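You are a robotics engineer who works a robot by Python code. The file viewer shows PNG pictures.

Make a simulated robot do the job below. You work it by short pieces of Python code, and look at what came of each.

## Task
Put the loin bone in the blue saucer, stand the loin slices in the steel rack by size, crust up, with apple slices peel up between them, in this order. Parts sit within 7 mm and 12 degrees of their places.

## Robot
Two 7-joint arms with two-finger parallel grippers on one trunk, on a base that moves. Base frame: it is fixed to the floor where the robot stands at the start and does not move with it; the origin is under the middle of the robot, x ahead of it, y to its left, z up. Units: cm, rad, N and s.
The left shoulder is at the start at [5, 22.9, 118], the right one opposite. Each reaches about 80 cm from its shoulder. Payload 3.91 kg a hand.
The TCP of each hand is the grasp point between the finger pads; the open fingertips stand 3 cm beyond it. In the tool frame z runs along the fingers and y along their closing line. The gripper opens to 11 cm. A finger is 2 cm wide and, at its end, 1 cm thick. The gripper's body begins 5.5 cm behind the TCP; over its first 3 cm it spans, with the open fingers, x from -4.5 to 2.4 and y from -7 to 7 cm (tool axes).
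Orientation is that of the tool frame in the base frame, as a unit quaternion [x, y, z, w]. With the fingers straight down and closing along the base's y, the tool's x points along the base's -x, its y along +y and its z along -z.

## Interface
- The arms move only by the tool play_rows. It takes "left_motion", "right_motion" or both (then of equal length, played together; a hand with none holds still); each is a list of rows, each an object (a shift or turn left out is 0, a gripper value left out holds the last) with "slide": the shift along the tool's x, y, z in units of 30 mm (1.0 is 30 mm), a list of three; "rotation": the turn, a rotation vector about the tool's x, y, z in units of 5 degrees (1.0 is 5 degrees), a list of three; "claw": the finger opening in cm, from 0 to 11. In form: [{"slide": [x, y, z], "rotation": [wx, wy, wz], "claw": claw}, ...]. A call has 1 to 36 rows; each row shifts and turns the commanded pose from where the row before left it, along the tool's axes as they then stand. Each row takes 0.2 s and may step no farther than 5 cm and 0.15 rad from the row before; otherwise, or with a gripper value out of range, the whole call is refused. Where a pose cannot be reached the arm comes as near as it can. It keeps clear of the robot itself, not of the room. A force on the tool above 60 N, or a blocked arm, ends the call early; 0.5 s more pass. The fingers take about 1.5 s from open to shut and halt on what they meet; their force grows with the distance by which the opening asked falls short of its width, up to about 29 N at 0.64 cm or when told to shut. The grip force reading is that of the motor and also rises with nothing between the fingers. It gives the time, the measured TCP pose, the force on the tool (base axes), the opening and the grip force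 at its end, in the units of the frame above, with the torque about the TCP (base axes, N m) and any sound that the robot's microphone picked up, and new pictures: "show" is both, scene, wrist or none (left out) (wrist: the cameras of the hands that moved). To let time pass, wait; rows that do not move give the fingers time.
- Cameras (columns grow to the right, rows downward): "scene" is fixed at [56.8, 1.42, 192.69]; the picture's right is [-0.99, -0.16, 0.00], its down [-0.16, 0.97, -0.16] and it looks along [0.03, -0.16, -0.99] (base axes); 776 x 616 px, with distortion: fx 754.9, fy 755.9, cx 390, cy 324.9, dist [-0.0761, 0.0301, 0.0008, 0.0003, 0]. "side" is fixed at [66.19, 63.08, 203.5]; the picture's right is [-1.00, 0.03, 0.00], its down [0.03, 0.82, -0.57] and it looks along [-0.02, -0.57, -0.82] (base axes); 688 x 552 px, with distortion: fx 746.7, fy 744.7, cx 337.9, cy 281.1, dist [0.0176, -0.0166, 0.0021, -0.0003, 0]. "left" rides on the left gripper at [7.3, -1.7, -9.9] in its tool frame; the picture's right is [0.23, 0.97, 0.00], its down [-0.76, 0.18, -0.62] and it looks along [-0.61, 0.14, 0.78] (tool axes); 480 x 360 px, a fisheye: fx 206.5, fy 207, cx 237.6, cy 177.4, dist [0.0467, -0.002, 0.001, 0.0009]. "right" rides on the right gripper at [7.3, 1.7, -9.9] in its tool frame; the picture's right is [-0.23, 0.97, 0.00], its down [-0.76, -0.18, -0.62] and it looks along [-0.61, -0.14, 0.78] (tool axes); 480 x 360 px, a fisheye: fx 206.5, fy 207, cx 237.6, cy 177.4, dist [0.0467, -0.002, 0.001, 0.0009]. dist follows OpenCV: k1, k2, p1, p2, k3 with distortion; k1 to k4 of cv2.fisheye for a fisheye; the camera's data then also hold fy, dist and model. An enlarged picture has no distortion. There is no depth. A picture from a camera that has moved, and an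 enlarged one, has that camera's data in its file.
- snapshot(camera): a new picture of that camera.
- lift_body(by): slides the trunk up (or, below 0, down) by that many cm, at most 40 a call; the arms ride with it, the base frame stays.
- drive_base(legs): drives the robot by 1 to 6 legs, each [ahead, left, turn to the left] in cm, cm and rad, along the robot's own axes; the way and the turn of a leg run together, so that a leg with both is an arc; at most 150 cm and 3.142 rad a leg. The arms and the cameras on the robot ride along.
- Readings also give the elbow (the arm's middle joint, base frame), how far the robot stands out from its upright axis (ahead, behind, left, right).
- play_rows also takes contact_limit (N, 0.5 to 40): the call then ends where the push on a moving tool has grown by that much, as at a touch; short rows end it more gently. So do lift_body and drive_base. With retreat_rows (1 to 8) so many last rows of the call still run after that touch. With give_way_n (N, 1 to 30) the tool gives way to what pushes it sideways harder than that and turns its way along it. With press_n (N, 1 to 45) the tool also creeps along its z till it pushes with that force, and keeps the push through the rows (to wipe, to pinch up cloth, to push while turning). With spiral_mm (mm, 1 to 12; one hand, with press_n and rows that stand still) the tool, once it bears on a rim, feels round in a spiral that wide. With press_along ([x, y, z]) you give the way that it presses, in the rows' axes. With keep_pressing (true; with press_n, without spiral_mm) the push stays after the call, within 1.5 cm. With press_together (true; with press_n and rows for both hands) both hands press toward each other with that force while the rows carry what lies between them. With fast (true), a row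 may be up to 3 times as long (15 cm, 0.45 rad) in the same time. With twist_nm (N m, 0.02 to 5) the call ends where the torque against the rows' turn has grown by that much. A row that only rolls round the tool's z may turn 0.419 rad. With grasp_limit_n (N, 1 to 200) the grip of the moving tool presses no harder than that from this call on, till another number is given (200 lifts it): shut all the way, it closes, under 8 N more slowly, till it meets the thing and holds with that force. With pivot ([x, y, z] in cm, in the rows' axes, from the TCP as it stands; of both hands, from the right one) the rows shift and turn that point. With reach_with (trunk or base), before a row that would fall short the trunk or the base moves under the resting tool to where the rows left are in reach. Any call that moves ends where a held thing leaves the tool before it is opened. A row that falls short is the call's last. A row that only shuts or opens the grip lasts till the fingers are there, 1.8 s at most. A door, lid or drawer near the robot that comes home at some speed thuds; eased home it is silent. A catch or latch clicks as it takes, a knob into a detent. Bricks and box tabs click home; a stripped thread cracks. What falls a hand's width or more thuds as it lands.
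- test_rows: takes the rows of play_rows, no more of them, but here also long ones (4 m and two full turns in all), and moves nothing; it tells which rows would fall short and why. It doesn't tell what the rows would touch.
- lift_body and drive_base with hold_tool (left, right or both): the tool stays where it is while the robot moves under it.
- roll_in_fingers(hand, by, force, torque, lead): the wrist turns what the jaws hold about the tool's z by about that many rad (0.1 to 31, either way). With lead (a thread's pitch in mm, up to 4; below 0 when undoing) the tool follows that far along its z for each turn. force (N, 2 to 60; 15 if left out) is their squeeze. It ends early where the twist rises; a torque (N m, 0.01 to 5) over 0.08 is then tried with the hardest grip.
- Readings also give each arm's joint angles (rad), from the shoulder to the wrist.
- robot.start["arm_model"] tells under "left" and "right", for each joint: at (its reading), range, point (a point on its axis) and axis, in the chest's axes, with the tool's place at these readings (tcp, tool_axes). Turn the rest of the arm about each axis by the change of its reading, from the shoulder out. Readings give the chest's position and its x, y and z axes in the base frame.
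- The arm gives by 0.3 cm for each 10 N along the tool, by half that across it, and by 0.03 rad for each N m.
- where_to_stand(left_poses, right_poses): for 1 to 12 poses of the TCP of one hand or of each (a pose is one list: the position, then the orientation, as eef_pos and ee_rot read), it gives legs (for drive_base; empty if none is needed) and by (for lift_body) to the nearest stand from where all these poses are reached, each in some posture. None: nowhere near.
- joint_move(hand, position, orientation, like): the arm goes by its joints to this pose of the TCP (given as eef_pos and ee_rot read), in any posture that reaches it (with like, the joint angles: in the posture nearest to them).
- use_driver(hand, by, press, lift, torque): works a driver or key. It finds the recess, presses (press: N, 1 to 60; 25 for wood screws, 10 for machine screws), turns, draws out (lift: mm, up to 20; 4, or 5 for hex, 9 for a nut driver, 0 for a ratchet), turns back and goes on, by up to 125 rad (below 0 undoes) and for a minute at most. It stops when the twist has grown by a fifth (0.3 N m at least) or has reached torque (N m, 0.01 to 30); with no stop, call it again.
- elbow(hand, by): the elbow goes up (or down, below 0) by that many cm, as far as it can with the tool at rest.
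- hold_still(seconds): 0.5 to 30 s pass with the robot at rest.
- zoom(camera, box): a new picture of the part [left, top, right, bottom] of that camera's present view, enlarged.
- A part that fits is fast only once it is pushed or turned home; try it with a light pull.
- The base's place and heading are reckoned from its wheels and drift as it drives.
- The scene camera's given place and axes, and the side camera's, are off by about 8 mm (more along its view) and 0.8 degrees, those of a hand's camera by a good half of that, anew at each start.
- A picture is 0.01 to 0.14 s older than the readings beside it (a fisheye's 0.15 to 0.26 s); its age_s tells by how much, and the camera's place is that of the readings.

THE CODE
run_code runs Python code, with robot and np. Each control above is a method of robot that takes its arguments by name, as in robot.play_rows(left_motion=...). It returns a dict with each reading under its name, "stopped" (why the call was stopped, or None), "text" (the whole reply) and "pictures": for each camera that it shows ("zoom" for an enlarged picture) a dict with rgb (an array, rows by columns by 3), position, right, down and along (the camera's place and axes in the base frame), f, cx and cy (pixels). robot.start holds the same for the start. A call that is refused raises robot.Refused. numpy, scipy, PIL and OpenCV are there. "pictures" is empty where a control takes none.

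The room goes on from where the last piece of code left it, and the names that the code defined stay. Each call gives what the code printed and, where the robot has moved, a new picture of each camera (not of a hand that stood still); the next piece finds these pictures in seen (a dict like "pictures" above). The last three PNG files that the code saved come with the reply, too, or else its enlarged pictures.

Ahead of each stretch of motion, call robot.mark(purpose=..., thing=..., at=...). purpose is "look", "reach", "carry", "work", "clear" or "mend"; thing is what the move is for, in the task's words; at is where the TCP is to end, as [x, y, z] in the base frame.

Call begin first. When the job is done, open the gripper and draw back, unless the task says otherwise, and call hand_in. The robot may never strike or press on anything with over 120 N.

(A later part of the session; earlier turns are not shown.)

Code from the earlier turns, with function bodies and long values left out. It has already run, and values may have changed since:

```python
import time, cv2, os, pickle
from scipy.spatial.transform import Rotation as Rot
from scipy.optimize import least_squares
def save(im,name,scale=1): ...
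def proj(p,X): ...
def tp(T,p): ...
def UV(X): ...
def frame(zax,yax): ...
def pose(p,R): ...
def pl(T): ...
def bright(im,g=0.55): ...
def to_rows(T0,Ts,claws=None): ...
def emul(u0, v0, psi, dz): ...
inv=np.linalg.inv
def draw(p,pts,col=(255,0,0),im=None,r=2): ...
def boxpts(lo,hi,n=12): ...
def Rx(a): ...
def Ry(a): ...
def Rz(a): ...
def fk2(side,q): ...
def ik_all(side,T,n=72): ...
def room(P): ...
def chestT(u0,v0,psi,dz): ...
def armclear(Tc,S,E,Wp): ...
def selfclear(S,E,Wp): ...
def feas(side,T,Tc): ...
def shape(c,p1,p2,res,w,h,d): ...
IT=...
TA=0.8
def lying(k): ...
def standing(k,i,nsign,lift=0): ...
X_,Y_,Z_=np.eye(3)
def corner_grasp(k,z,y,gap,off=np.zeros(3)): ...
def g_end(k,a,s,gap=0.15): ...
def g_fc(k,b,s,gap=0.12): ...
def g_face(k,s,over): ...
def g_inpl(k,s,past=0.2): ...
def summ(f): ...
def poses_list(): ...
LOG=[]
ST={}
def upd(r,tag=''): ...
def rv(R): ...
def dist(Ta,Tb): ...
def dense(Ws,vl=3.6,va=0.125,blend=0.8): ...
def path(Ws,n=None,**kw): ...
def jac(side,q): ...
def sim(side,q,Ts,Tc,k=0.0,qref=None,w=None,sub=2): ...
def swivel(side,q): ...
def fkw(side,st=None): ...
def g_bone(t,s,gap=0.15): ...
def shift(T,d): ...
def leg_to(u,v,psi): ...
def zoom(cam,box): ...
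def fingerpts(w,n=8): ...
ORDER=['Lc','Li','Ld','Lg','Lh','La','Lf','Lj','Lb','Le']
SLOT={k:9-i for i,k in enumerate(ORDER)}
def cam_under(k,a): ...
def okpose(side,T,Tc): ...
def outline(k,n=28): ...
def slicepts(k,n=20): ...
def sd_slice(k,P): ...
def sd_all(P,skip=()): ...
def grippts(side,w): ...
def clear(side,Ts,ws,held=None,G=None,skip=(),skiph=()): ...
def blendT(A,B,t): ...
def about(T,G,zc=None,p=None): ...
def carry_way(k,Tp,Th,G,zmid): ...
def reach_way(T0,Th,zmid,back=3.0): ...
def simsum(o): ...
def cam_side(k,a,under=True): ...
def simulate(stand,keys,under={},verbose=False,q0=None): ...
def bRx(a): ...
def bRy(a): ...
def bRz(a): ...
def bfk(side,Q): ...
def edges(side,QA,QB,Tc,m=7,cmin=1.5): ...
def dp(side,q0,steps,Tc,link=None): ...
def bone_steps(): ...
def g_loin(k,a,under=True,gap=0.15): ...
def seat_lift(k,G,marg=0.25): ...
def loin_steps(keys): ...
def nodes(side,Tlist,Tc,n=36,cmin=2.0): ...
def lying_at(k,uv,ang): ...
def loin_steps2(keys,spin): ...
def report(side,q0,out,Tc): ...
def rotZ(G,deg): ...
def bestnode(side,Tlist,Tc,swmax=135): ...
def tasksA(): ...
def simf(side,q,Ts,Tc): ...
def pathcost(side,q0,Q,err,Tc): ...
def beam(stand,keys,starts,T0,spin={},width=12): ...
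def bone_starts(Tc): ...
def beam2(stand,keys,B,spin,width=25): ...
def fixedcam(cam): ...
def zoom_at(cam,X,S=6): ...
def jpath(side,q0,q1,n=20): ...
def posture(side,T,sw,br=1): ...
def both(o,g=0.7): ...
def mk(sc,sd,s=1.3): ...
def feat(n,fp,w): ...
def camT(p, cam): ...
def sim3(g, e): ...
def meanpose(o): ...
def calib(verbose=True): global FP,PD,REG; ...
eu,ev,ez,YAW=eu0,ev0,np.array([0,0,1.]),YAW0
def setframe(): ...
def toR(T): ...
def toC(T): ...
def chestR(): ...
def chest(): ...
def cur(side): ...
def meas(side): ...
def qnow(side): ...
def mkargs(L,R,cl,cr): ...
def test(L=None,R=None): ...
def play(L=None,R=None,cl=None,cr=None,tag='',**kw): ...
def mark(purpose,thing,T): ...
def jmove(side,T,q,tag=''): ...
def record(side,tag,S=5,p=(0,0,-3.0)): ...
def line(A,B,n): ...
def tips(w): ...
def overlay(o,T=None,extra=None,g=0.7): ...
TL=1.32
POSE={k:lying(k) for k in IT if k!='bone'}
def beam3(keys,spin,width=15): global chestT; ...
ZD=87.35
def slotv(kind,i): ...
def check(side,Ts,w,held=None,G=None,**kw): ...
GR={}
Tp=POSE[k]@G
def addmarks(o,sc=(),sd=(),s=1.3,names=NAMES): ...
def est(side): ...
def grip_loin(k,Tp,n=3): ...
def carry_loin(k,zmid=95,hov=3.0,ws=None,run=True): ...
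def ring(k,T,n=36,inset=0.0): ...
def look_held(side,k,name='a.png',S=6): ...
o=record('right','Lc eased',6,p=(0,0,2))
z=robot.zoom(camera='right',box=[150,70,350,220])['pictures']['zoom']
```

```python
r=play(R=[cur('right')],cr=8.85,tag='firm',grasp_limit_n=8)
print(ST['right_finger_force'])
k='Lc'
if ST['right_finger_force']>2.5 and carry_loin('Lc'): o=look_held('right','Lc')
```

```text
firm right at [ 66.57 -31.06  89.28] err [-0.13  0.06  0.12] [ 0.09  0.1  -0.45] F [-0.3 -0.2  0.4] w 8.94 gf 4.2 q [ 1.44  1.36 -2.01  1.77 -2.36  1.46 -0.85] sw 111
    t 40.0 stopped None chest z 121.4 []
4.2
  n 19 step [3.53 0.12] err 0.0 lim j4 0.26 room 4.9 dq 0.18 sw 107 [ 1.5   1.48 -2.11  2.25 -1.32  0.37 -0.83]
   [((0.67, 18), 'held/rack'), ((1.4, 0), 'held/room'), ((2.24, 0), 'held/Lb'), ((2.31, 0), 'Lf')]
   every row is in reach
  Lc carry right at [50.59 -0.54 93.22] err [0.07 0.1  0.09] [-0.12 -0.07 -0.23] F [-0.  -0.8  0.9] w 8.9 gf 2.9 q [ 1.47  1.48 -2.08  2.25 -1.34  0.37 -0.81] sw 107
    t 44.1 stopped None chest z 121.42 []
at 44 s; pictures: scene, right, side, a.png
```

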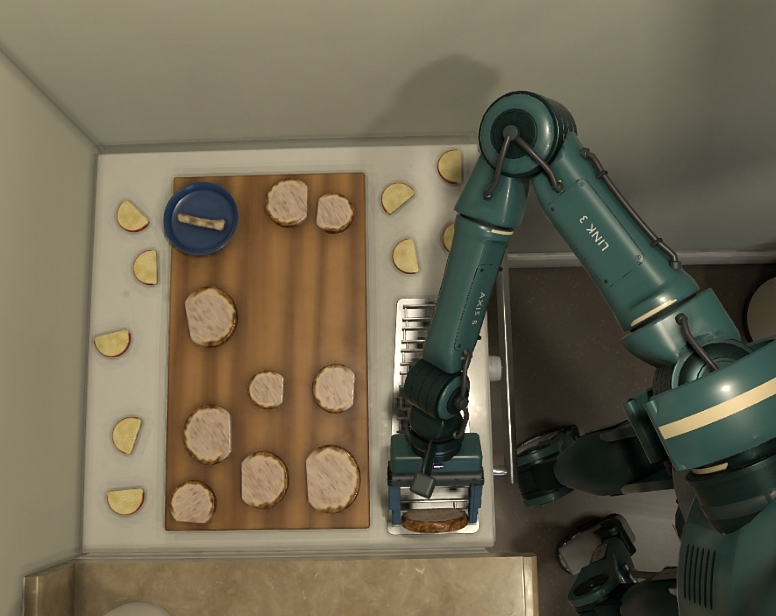

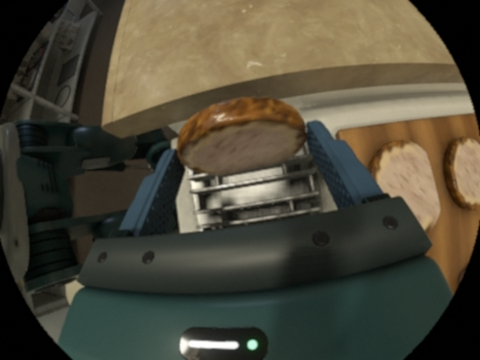

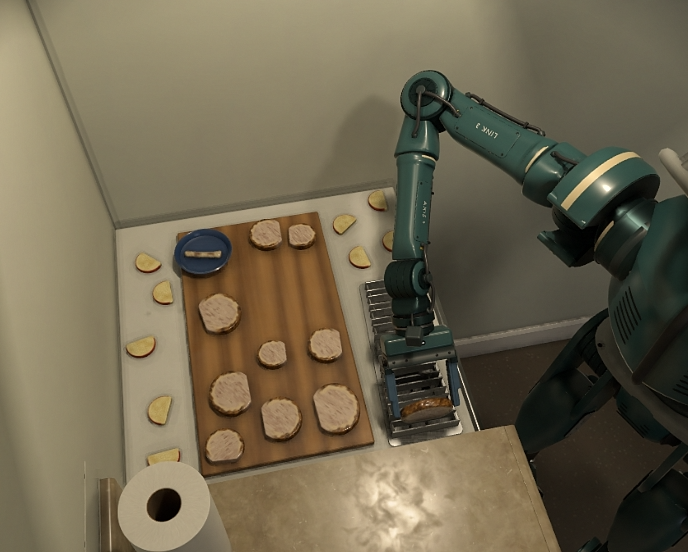

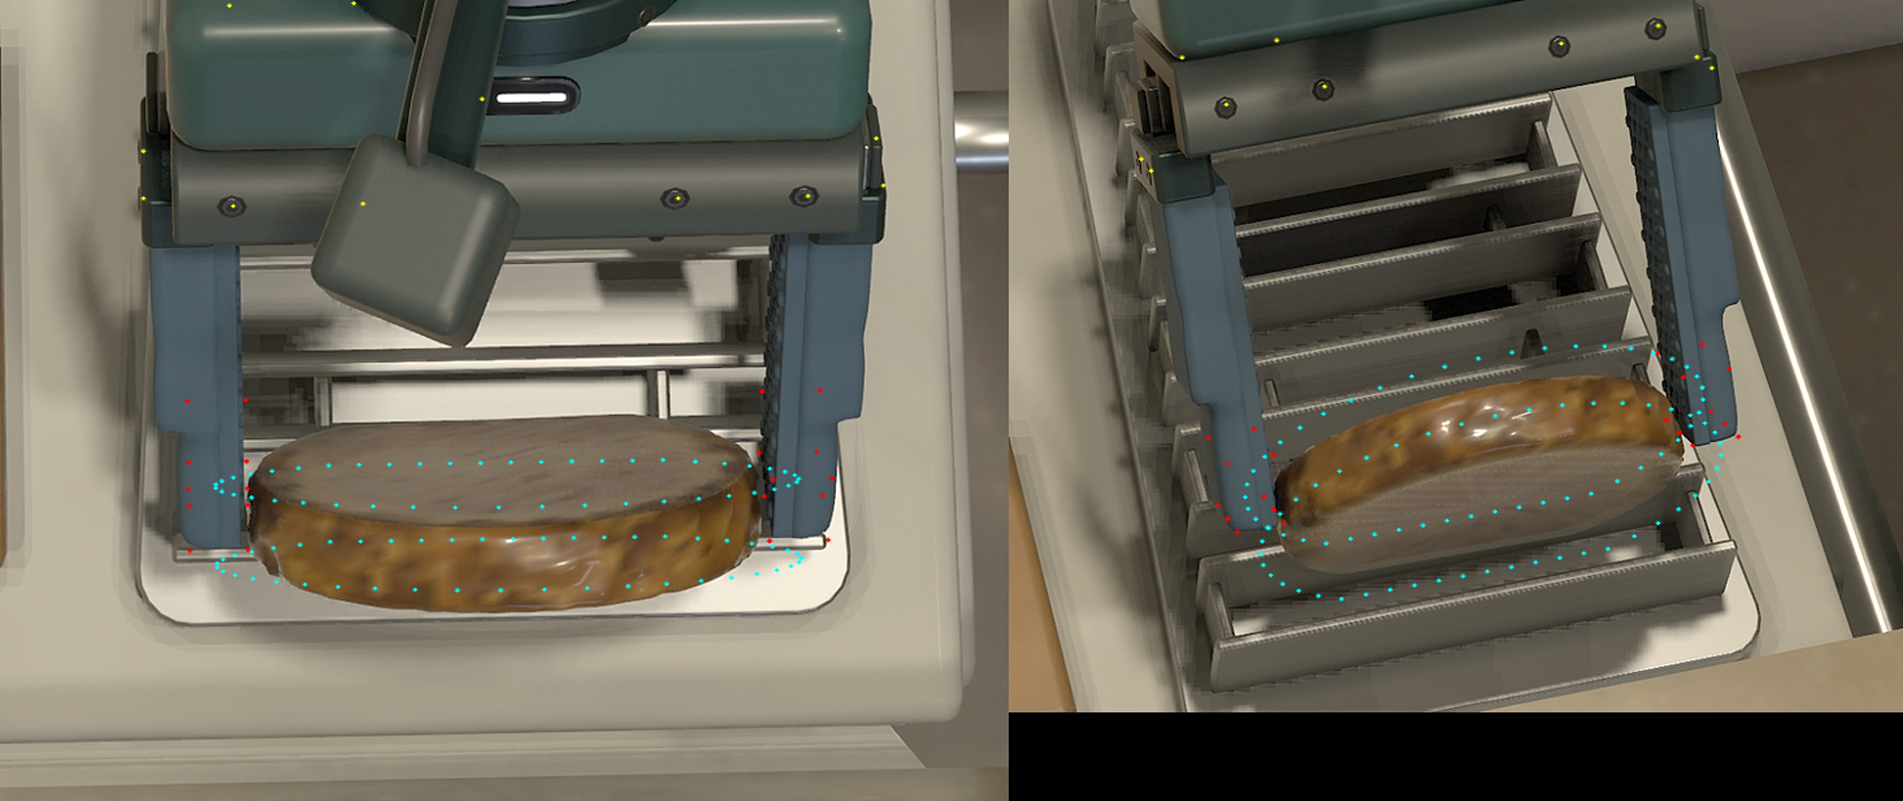

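```python
addmarks(o,[(231,206),(674,199),(803,196)],[(1225,108),(1323,90),(1559,47),(1655,29)]); calib(False)
def solid(k,wscale=1.0,r=0.17,n=60):
    it=IT[k]; th=(TL if k[0]=='L' else TA)/2; P=[]
    for ph in np.linspace(0,np.pi/2,4):
        ins=r*(1-np.cos(ph)); z=th-r+r*np.sin(ph); a=it['w']/2-ins; b=it['h']-it['d']-ins; t0=np.arccos(-(it['d']-ins)/b); t=np.linspace(-t0,t0,n)
        for s in(1,-1): P.append(np.c_[b*np.cos(t),a*np.sin(t)*wscale,np.full(n,s*z)])
    return np.vstack(P)
from scipy.spatial import ConvexHull
def hull_sd(uv,pts):
    eq=ConvexHull(uv).equations; return (np.atleast_2d(pts)@eq[:,:2].T+eq[:,2]).max(1)
def perturb(T,d): return pose(T[:3,3]+d[0]*eu+d[1]*ev+d[2]*ez,Rot.from_rotvec(d[3]*eu+d[4]*ev+d[5]*ez).as_matrix()@T[:3,:3])
def fit_sil(k,T0,views,wscale,sig=(.15,.4,.4,.2,.03,.03)):
    P=solid(k,wscale)
    def f(d):
        X=tp(perturb(T0,d),P); return np.r_[np.concatenate([hull_sd(proj(c,X),p) for c,p in views if len(p)])/1.0,d/np.array(sig)]
    so=least_squares(f,np.zeros(6),loss='soft_l1',x_scale=[1,1,1,.2,.2,.2]); sd=np.sqrt(np.diag(inv(so.jac.T@so.jac)))
    print('  shift',so.x[:3].round(2),'turn',np.degrees(so.x[3:]).round(1),'sd',sd[:3].round(2),np.degrees(sd[3:]).round(1),'res',f(so.x)[:-6].round(1)); return perturb(T0,so.x)
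def draw_sil(p,X,im,col=(0,255,255),sc=1):
    uv=(proj(p,X)+0.5)*sc-0.5; h=uv[ConvexHull(uv).vertices]; cv2.polylines(im,[np.round(h*16).astype(np.int32)],True,col,1,cv2.LINE_AA,4); return im
def views_of(o): return camT(o['scene'],'scene'),camT(o['sidec'],'side')
def show_fit(o,k,T,wscale,name='a.png',s=1.3,g=0.6):
    ims=[]
    for p in views_of(o):
        im=cv2.resize(bright(p['rgb'],g),None,fx=s,fy=s,interpolation=cv2.INTER_CUBIC); draw_sil(p,tp(T,solid(k,wscale)),im,sc=s); ims.append(np.pad(im,((0,int(616*s+0.5)-im.shape[0]),(0,0),(0,0))))
    save(np.hstack(ims),name)
def clicks(pts,side=False,s=1.3): return np.array([[(x+0.5)/s-0.5-(776 if side else 0),(y+0.5)/s-0.5] for x,y in pts]).reshape(-1,2)
va,vb=views_of(o); T0=toC(meanpose(o))@inv(GR['Lc'])
Tf=fit_sil('Lc',T0,[(va,clicks([(400,424),(500,420),(600,416),(400,606),(500,612),(600,607),(700,585),(320,590),(248,500),(760,490)])),(vb,clicks([(1400,424),(1500,386),(1580,377),(1330,463),(1340,572),(1450,555),(1550,535),(1630,513)],True))],0.88)
show_fit(o,'Lc',Tf,0.88)
```

```text
{'scene': ['b+', 'a-', 'b-'], 'sidec': ['b+', 'a+', 'a-', 'b-']}
  shift [-0.02 -0.2  -0.54] turn [-8.9 -1.   0.6] sd [0.02 0.01 0.05] [0.2 1.6 0.3] res [ -0.7   0.1   0.8  -0.4   0.4   1.   -0.2  -1.4   1.1  -0.4  -6.3   2.4   1.4 -13.3  -2.    0.3  -0.2   4.2]
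at 44 s; pictures: a.png
```

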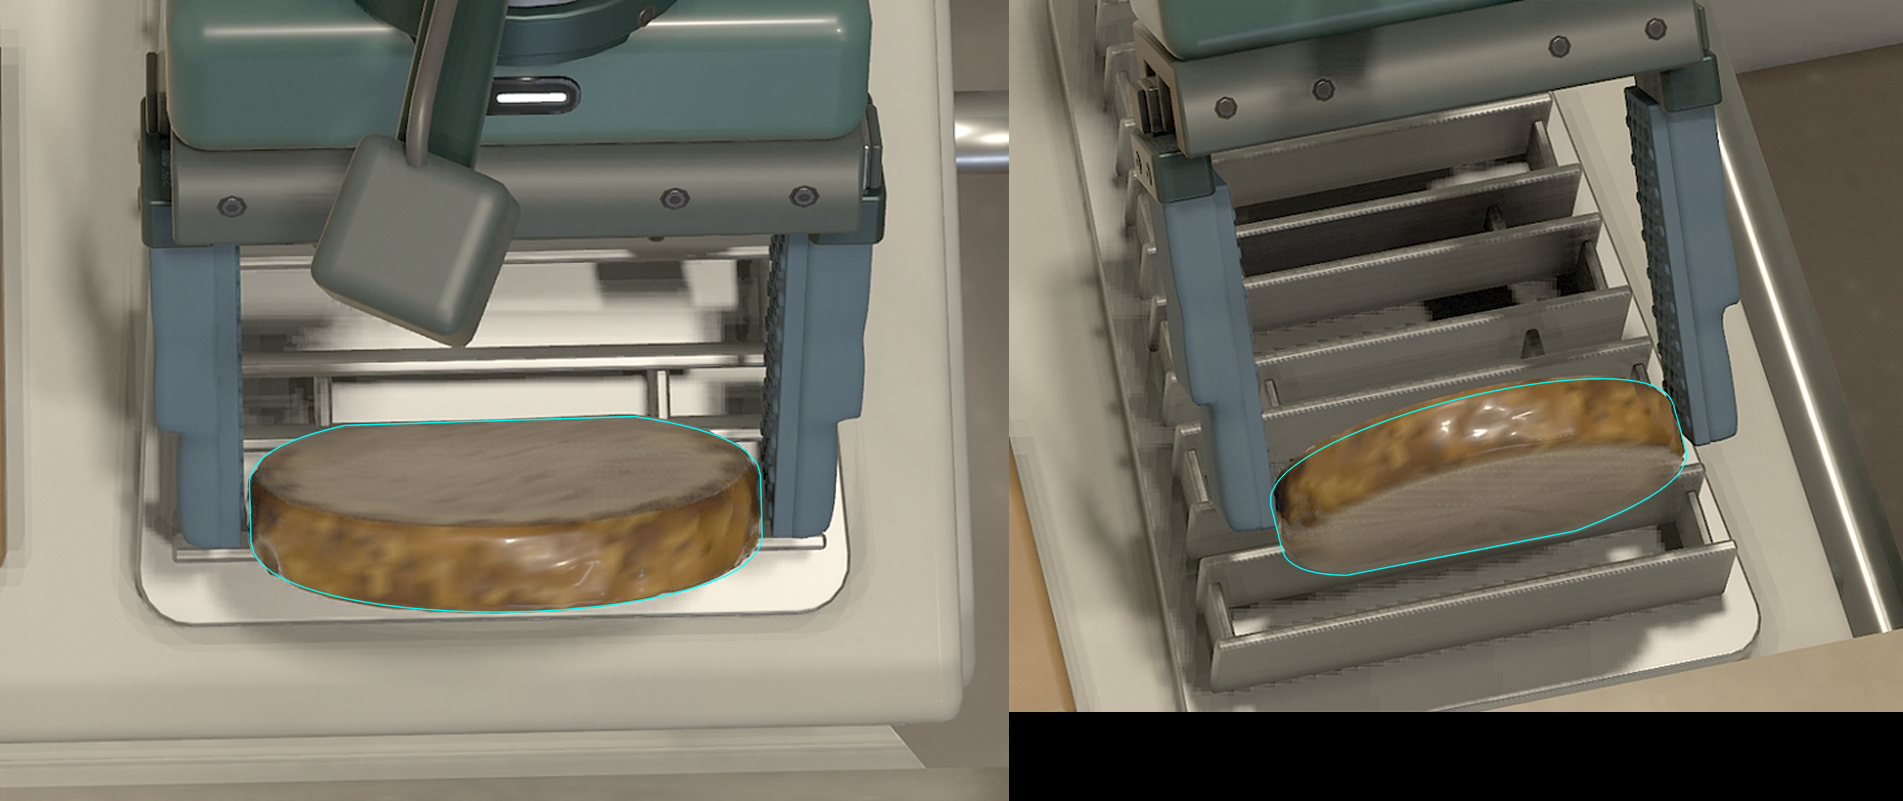

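```python
from scipy.ndimage import map_coordinates, gaussian_filter
def labim(p):
    if '_lab' not in p:
        f=np.log(p['rgb'].astype(np.float32)+6); L=f.mean(2); p['_lab']=np.stack([gaussian_filter(a,0.9) for a in (0.35*L,f[...,0]-f[...,2],f[...,0]-f[...,1])],-1)
    return p['_lab']
def edge_pts(p,X,Pl,keep,R,n=90):
    uv=proj(p,X); hv=ConvexHull(uv).vertices; h=uv[hv]; h2=np.vstack([h,h[:1]]); pl_=np.vstack([Pl[hv],Pl[hv[:1]]]); s=np.r_[0,np.cumsum(np.linalg.norm(np.diff(h2,axis=0),axis=1))]
    t=np.linspace(0,s[-1],n,endpoint=False); I=lambda A,tt:np.stack([np.interp(tt%s[-1],s,A[:,j]) for j in range(A.shape[1])],1)
    c=I(h2,t); tg=I(h2,t+3)-I(h2,t-3); tg/=np.linalg.norm(tg,axis=1,keepdims=True); nr=np.c_[tg[:,1],-tg[:,0]]; nr*=np.sign(((c-h.mean(0))*nr).sum(1))[:,None]
    ok=keep(I(pl_,t)); L=labim(p); r=np.arange(-R,R+0.01,0.5); out=[]
    for ci,ni,ti in zip(c[ok],nr[ok],tg[ok]):
        pts=ci+r[:,None,None]*ni+np.array([-3,0,3])[None,:,None]*ti
        if pts.min()<1 or pts[...,0].max()>L.shape[1]-2 or pts[...,1].max()>L.shape[0]-2: continue
        v=np.stack([map_coordinates(L[...,j],[pts[...,1],pts[...,0]],order=1).mean(1) for j in range(3)],1); g=np.linalg.norm(v[4:]-v[:-4],axis=1); rr=r[2:-2]
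        i=(g*np.exp(-0.5*(rr/(R*0.9))**2)).argmax()
        if g[i]>0.035: out.append(ci+rr[i]*ni)
    return np.array(out).reshape(-1,2)
def autofit(k,T0,views,wscale,keeps,Rs=(12,8,5),sig=(.15,.4,.4,.2,.03,.03),hs0=1.0,free_h=0.03,verbose=True):
    P0=solid(k,wscale); d=np.zeros(8); Sg=np.r_[sig,free_h,0.02]
    model=lambda d:tp(perturb(T0,d),P0*[hs0+d[6],1,1+d[7]])
    for R in Rs:
        E=[edge_pts(p,model(d),P0,kp,R) for p,kp in zip(views,keeps)]
        f=lambda d:np.r_[np.concatenate([hull_sd(proj(p,model(d)),e) for p,e in zip(views,E) if len(e)])/1.2,d/Sg]
        so=least_squares(f,d,loss='cauchy',x_scale=[1,1,1,.2,.2,.2,.2,.5]); d=so.x
    r=f(d)[:-8]
    if verbose: print('  shift',d[:3].round(2),'turn',np.degrees(d[3:6]).round(1),'h,t scale',(hs0+d[6]).round(3),(1+d[7]).round(3),'n',[len(e) for e in E],'inliers %.2f'%(abs(r)<1.5).mean())
    return perturb(T0,d),model(d),E,hs0+d[6]
def show_model(views,X,E=None,name='a.png',s=1.3,g=0.6):
    ims=[]
    for i,p in enumerate(views):
        im=cv2.resize(bright(p['rgb'],g),None,fx=s,fy=s,interpolation=cv2.INTER_CUBIC); draw_sil(p,X,im,sc=s)
        if E is not None:
            for e in E[i]: cv2.circle(im,tuple(np.round(((e+0.5)*s-0.5)*16).astype(int)),20,(255,0,0),-1,cv2.LINE_AA,4)
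        ims.append(im)
    H=max(i.shape[0] for i in ims); save(np.hstack([np.pad(i,((0,H-i.shape[0]),(0,0),(0,0))) for i in ims]),name)
kall=lambda k,ws:(lambda P:abs(P[:,1])<0.95*ws*IT[k]['w']/2)
Tf2,X,E,hs=autofit('Lc',Tf,(va,vb),0.88,[kall('Lc',0.88)]*2); show_model((va,vb),X,E)
print(UV(Tf2[:3,3]),np.degrees(UV(rv(Tf2[:3,:3]@standing('Lc',9,-1)[:3,:3].T))),'lowest',X[:,2].min())
```

```text
shift [ 0.05 -0.01  0.04] turn [ 0.3 -2.3  0.1] h,t scale 0.986 1.076 n [73, 76] inliers 0.91
[50.62   1.748 91.051] [-8.804 -3.327  0.297] lowest 87.41672708393939
at 44 s; pictures: a.png
```

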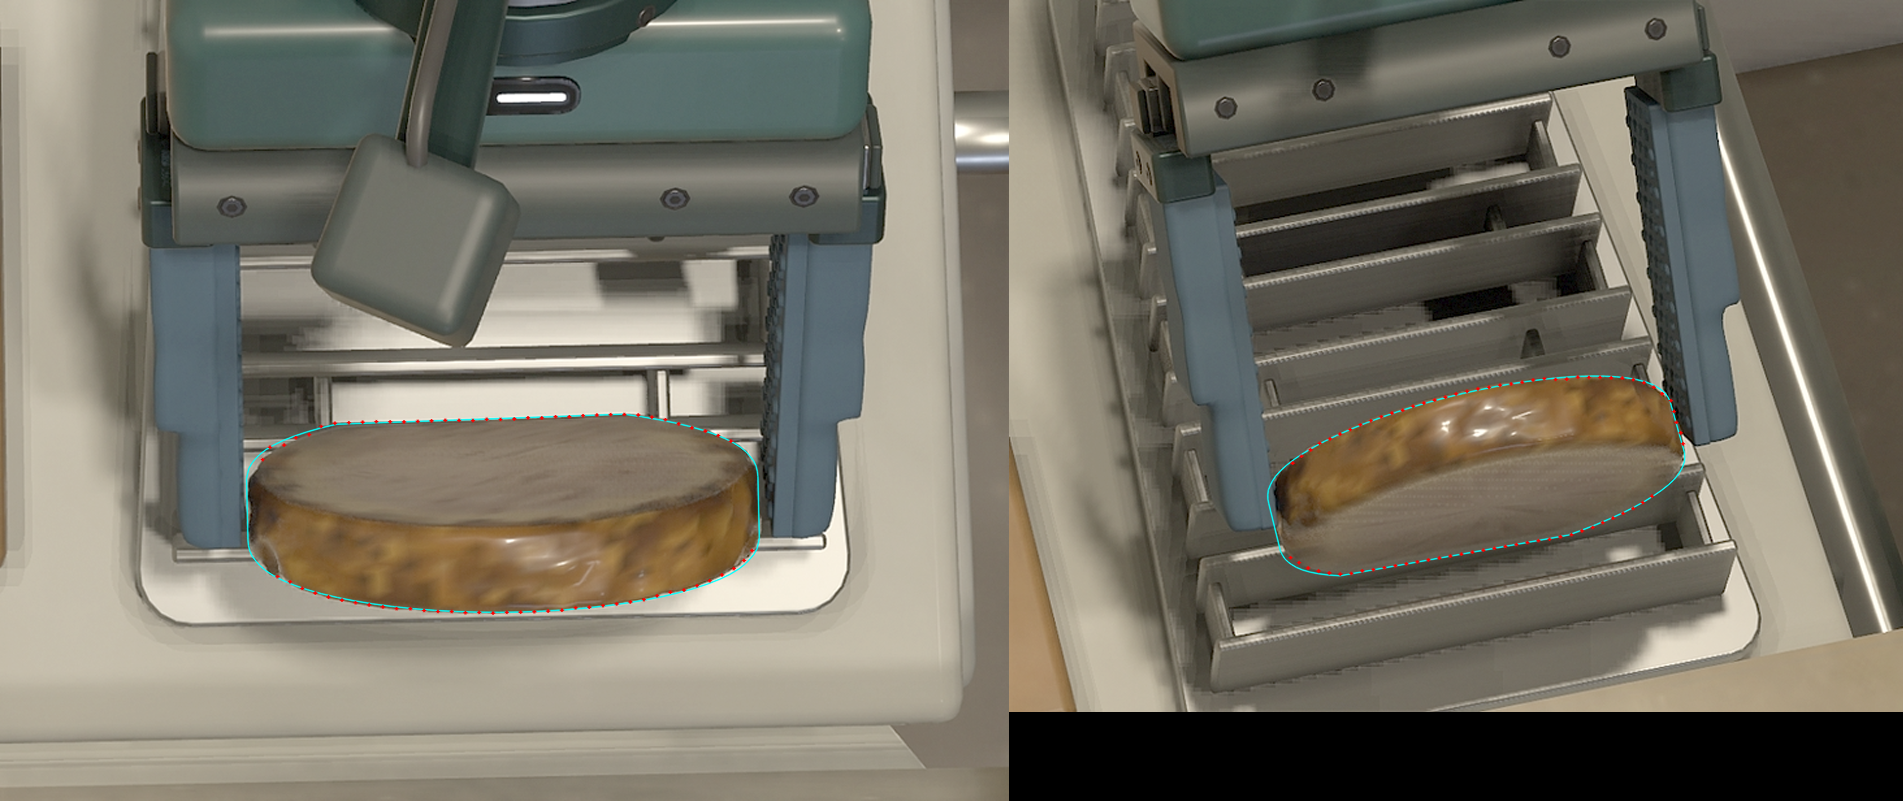

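```python
TL=1.4; ZB=86.03
POSE={k:lying(k) for k in IT if k!='bone'}
def set_held(side,k,Ts_):   # grip relative to the commanded pose, so that corrections are purely relative
    GR[k]=inv(Ts_)@cur(side)
Tuse=perturb(Tf2,[0,0,0,0,np.radians(0.8),0]); set_held('right','Lc',Tuse)
Tg=standing('Lc',9,-1,2.33+0.35)@GR['Lc']
print(sd_all(tp(standing('Lc',9,-1,0.1)@GR['Lc'],grippts('right',8.9)))['rack'])
r=play(R=line(cur('right'),Tg,3),tag='upright')
o=record('right','Lc aligned',6,p=(0,0,0.5)); V=views_of(o); ws=ST['right_width']/10-0.01
Tf3,X,E,hs=autofit('Lc',cur('right')@inv(GR['Lc']),V,ws,[kall('Lc',ws)]*2); show_model(V,X,E)
def offslot(k,T,i,ns=-1):
    S0=standing(k,i,ns); b=tp(T,[[-IT[k]['d'],0,0]])[0]
    print('  centre off',UV(T[:3,3]-S0[:3,3]).round(2),'tilt',np.degrees(UV(rv(T[:3,:3]@S0[:3,:3].T))).round(1),'bottom off u,v',(UV(b)-UV(S0[:3,3]))[:2].round(2),'above dividers %.2f'%(b[2]-ZD))
offslot('Lc',Tf3,9)
```

```text
0.19812751300666775
  upright right at [50.57 -0.66 92.86] err [ 0.07  0.13 -0.01] [-0.21  0.1  -0.24] F [ 0.4 -0.5 -1.7] w 8.92 gf 2.4 q [ 1.32  1.49 -2.01  2.18 -0.7   0.32 -1.47] sw 111
    t 45.2 stopped None chest z 121.42 []
  shift [ 0.06  0.02 -0.1 ] turn [-0.5 -1.9 -0.1] h,t scale 0.987 0.997 n [73, 70] inliers 0.90
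  centre off [0.06 0.02 2.58] tilt [-0.5 -1.9 -0.1] bottom off u,v [ 0.17 -0.01] above dividers 0.25
at 45 s; pictures: scene, right, side, a.png
```

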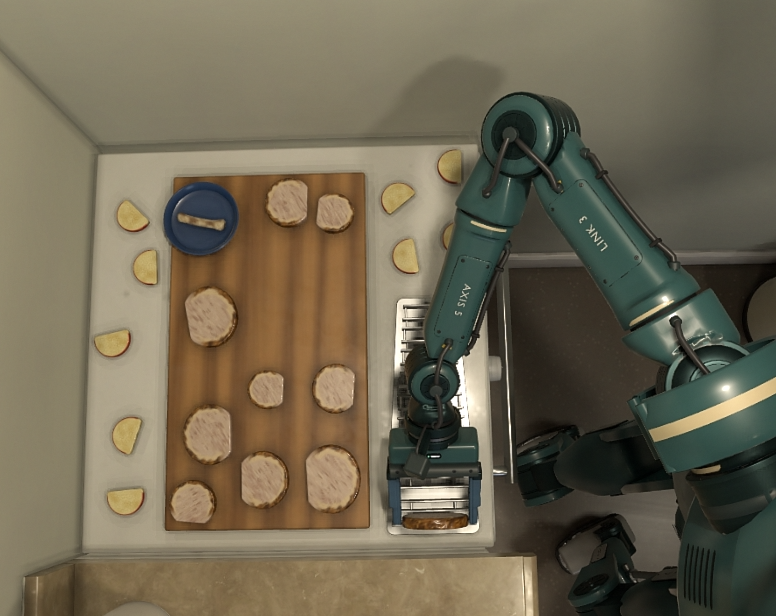

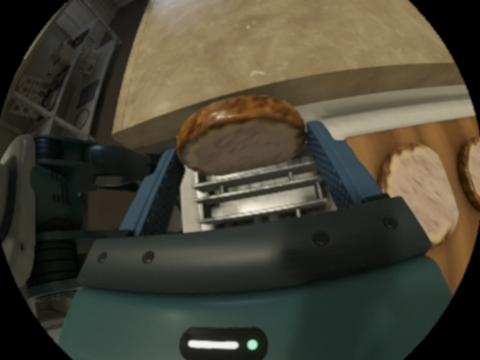

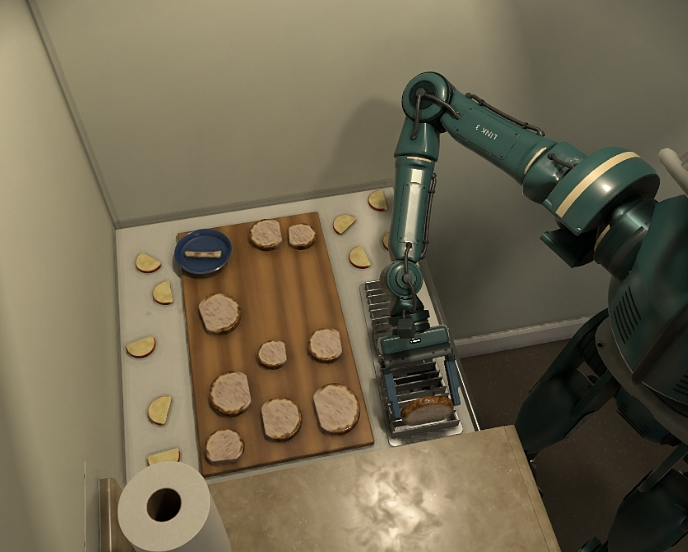

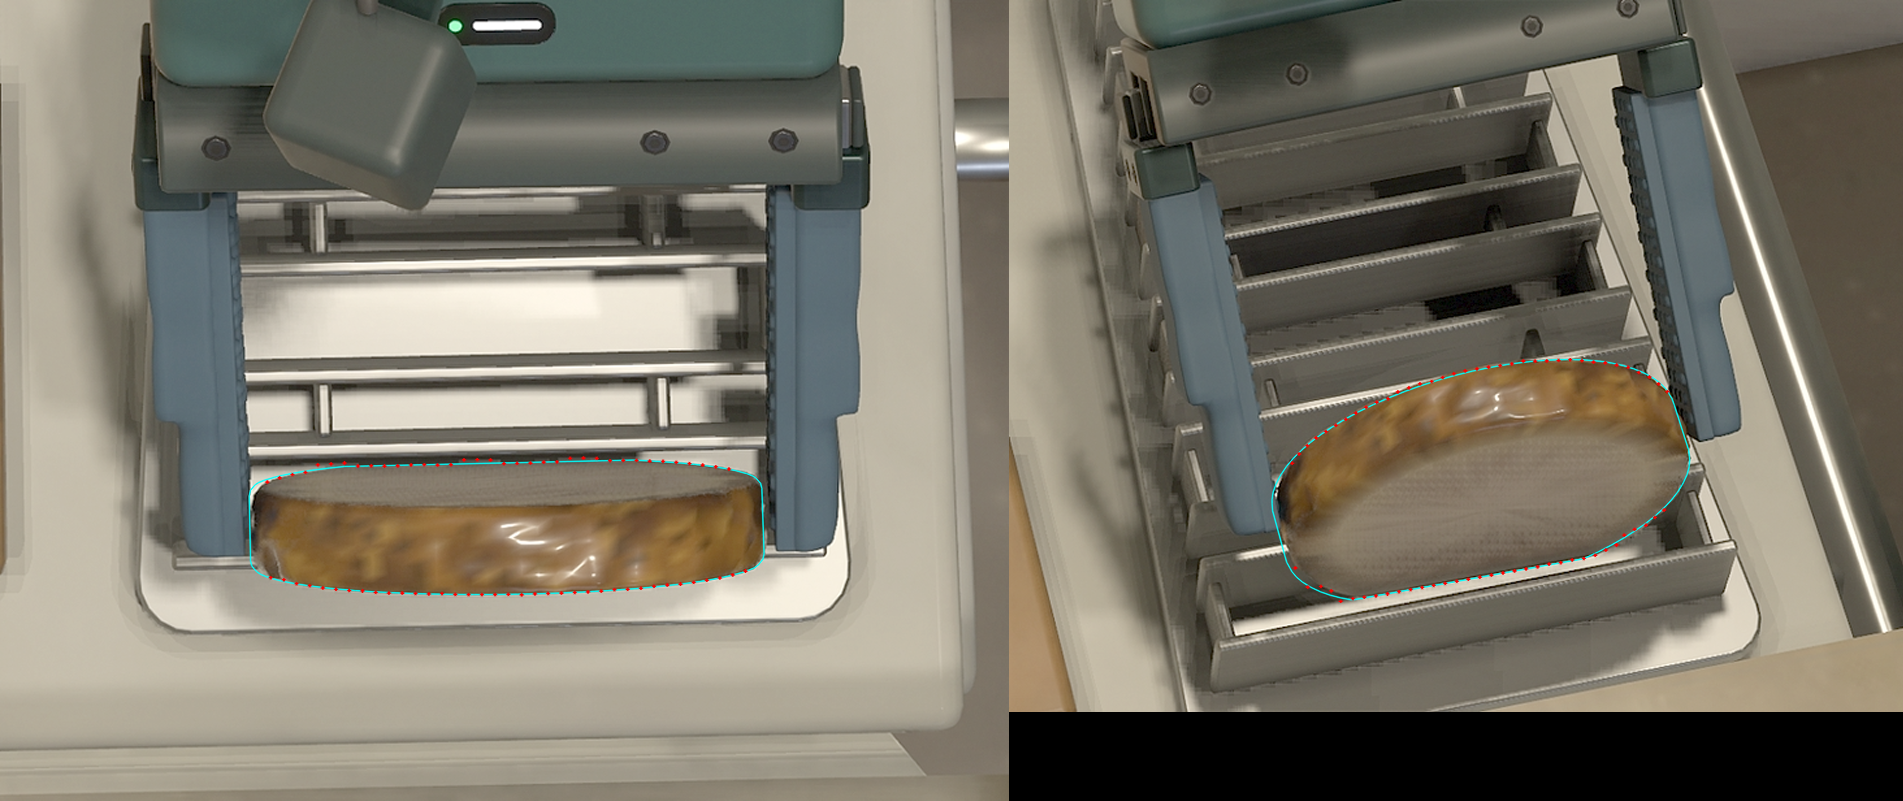

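```python
addmarks(o,[(215,147),(654,142),(783,140),(455,26)],[(1200,94),(1297,74),(1531,26)])
set_held('right','Lc',perturb(Tf3,[0,0,0,0,np.radians(1.9),0]))
Te=standing('Lc',9,-1,0.2)@GR['Lc']
print(sd_all(tp(Te,grippts('right',8.9)))['rack'])
r=play(R=line(cur('right'),Te,4),tag='insert',contact_limit=3.5)
if not r['stopped']:
    mark('clear','largest loin slice',cur('right'))
    r=play(R=[cur('right')],cr=11,tag='open')
o=record('right','Lc released',6,p=(0,0,0.5)); V=views_of(o); show_model(V,tp(standing('Lc',9,-1),solid('Lc')))
```

```text
{'scene': ['b+', 'a-', 'b-', 'led'], 'sidec': ['b+', 'a+', 'a-']}
0.38877040917898853
  insert right at [50.5  -0.72 90.54] err [0.06 0.09 0.07] [-0.23  0.05 -0.44] F [-0.1 -0.3 -0.7] w 8.92 gf 2.5 q [ 1.21  1.45 -1.97  2.12 -0.51  0.29 -1.69] sw 113
    t 46.6 stopped None chest z 121.42 []
  open right at [50.53 -0.74 90.52] err [0.09 0.08 0.05] [-0.23 -0.02 -0.36] F [-0.  -1.2  0.1] w 11.0 gf 0.0 q [ 1.21  1.45 -1.97  2.12 -0.51  0.29 -1.7 ] sw 113
    t 47.4 stopped None chest z 121.42 []
at 47 s; pictures: scene, right, side, a.png
```

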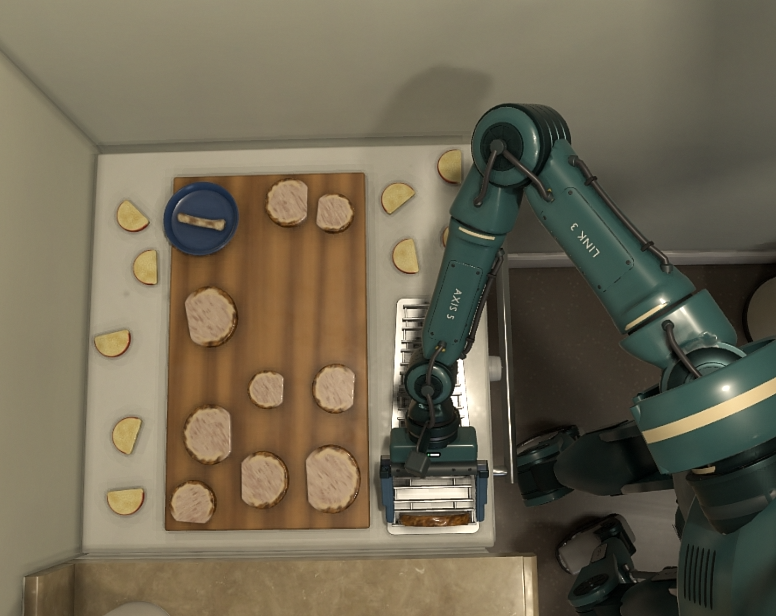

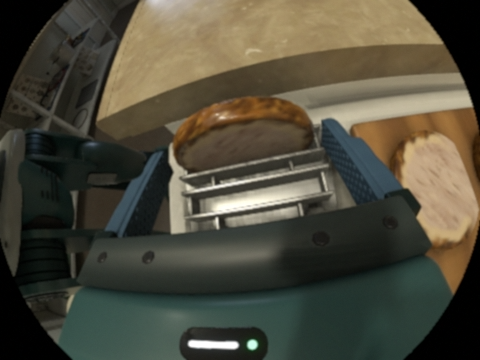

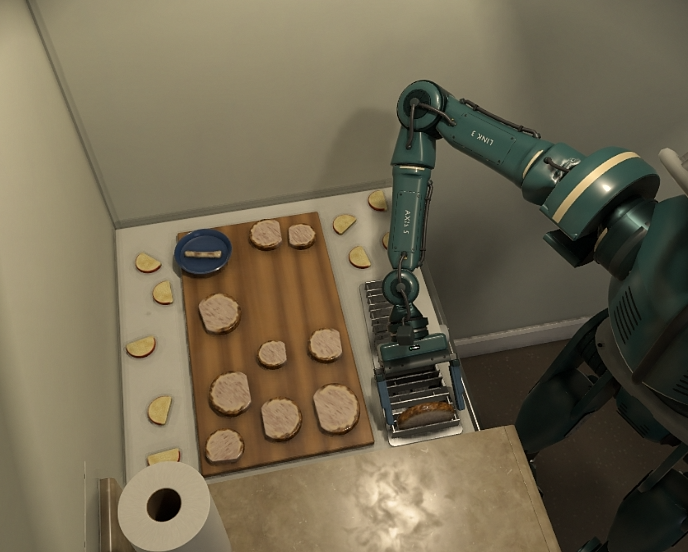

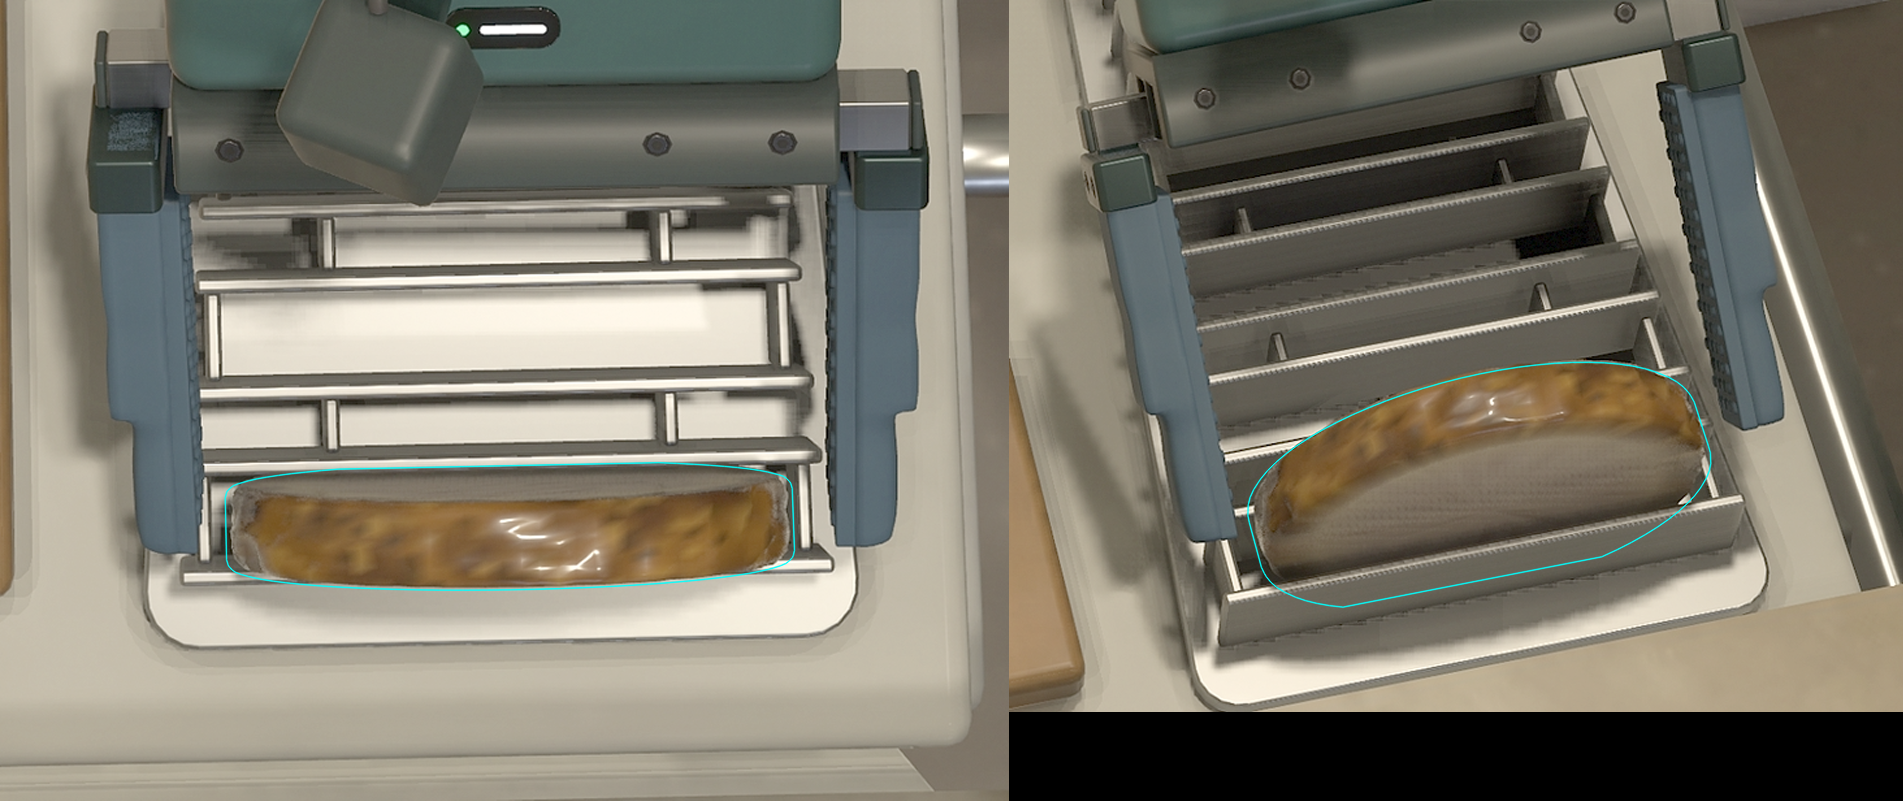

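```python
POSE['Lc']=standing('Lc',9,-1)
OFF={'Li':0.0,'Ld':0.0,'Lg':0.05,'Lh':0.1,'La':0.15,'Lf':0.45,'Lj':0.25,'Lb':0.3,'Le':0.5}
def g_loin(k,a,under=True,gap=0.1,off=None):
    ar=np.radians(a)
    for s in(1,-1):
        R=frame(-(Z_*np.cos(ar)+X_*np.sin(ar)),s*Y_)
        if abs(a)<1: 
            if (R[0,0]>0)!=under: continue
            return pose(Z_*(-TL/2+gap+3)+X_*0.2,R)
        if (R[2,0]<0)!=under: continue
        lowc=min([R@[sx,0,3] for sx in(-1,1)],key=lambda c:c[2]); of=OFF.get(k,0.3) if off is None else off
        return pose(np.array([of-lowc[0],0,-TL/2+gap-lowc[2]]),R)
beam3(ORDER[1:],('Lg','La','Le'),12)
```

```text
62.1
    Li (True, 42) 8.4 m 0.05 c 6.0 st 0.27 err 0.001 sw 112 [ 1.32  1.53 -2.02  2.19 -1.11  0.35 -1.15]
    Ld (True, 42) 4.0 m 0.29 c 4.7 st 0.17 err 0.000 sw 114 [ 1.35  1.63 -2.06  2.16 -0.95  0.42 -1.37]
    Lg ('spin', False, -110) 9.9 m 0.25 c 4.2 st 0.26 err 0.001 sw 115 [ 1.37  1.71 -2.08  2.13 -0.85  0.51  1.62]
    Lh (False, 45) 4.8 m 0.11 c 3.8 st 0.20 err 0.000 sw 116 [ 1.26  1.78 -1.96  2.11 -0.86  0.58  1.6 ]
    La ('spin', True, 160) 9.6 m 0.14 c 3.2 st 0.34 err 0.001 sw 117 [ 1.38  1.85 -2.08  2.02 -0.71  0.7  -1.75]
    Lf (True, 30) 6.4 m 0.28 c 3.1 st 0.38 err 0.002 sw 126 [ 1.37  1.83 -2.19  1.81 -0.28  0.9  -2.21]
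    Lj (False, 45) 6.5 m 0.29 c 3.1 st 0.31 err 0.000 sw 103 [ 1.79  2.05 -2.27  1.91 -0.97  1.02  1.48]
    Lb (False, 45) 3.6 m 0.27 c 2.9 st 0.22 err 0.000 sw 111 [ 1.62  2.02 -2.17  1.82 -0.82  1.03  1.33]
    Le ('spin', True, 110) 8.9 m 0.30 c 2.9 st 0.21 err 0.000 sw 104 [ 1.82  2.09 -2.26  1.69 -0.86  1.22 -1.86]
at 47 s; pictures: none, as the robot has not moved
```

```python
def reach_loin(k,G,zmid=96,run=True,Tp=None,via=None,wopen=None):
    Tp=POSE[k]@G if Tp is None else Tp; T0=cur('right'); A=shift(T0,-T0[:3,2]*2.0+ez*2.0); Th=shift(Tp,ez*3.0); Ws=[T0,(A,0.6)]
    for t,f in((0.3,0.3),(0.85,0.85)):
        M=blendT(A,Th,t) if via is None else (blendT(A,via,t*2) if t<0.5 else blendT(via,Th,t*2-1)); M[:3,3]=A[:3,3]*(1-f)+Th[:3,3]*f; M[2,3]=max(M[2,3],zmid if t<0.5 else M[2,3]+1.5); Ws.append(M)
        if via is not None and t<0.5: V_=via.copy(); V_[:3,3]=(A[:3,3]+Th[:3,3])*0.5; V_[2,3]=max(V_[2,3],zmid); Ws.append(V_)
    Ts=path(Ws+[Th,(Tp,0.4)]); w=wopen or min(11,IT[k]['w']+1.3); w0=ST['right_width']
    ok=check('right',Ts,[w0]*3+[max(w,w0)]*3+[w]*(len(Ts)-6),skip=('board',))
    if ok and run:
        mark('reach','loin slice',Tp); play(R=Ts,cr=[None]*3+[w],tag=k+' reach'); return True
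k='Li'; G=g_loin(k,42,True); reach_loin(k,G,run=False)
```

```text
n 25 step [1.57 0.13] err 0.0 lim j5 0.05 room 6.3 dq 0.19 sw 106 [ 1.42  1.06 -2.08  2.15 -2.82  1.22 -1.24]
   [((0.33, 0), 'Lc'), ((0.52, 0), 'rack'), ((0.65, 24), 'Li'), ((1.43, 24), 'room')]
   every row is in reach
at 47 s; pictures: scene, side
```

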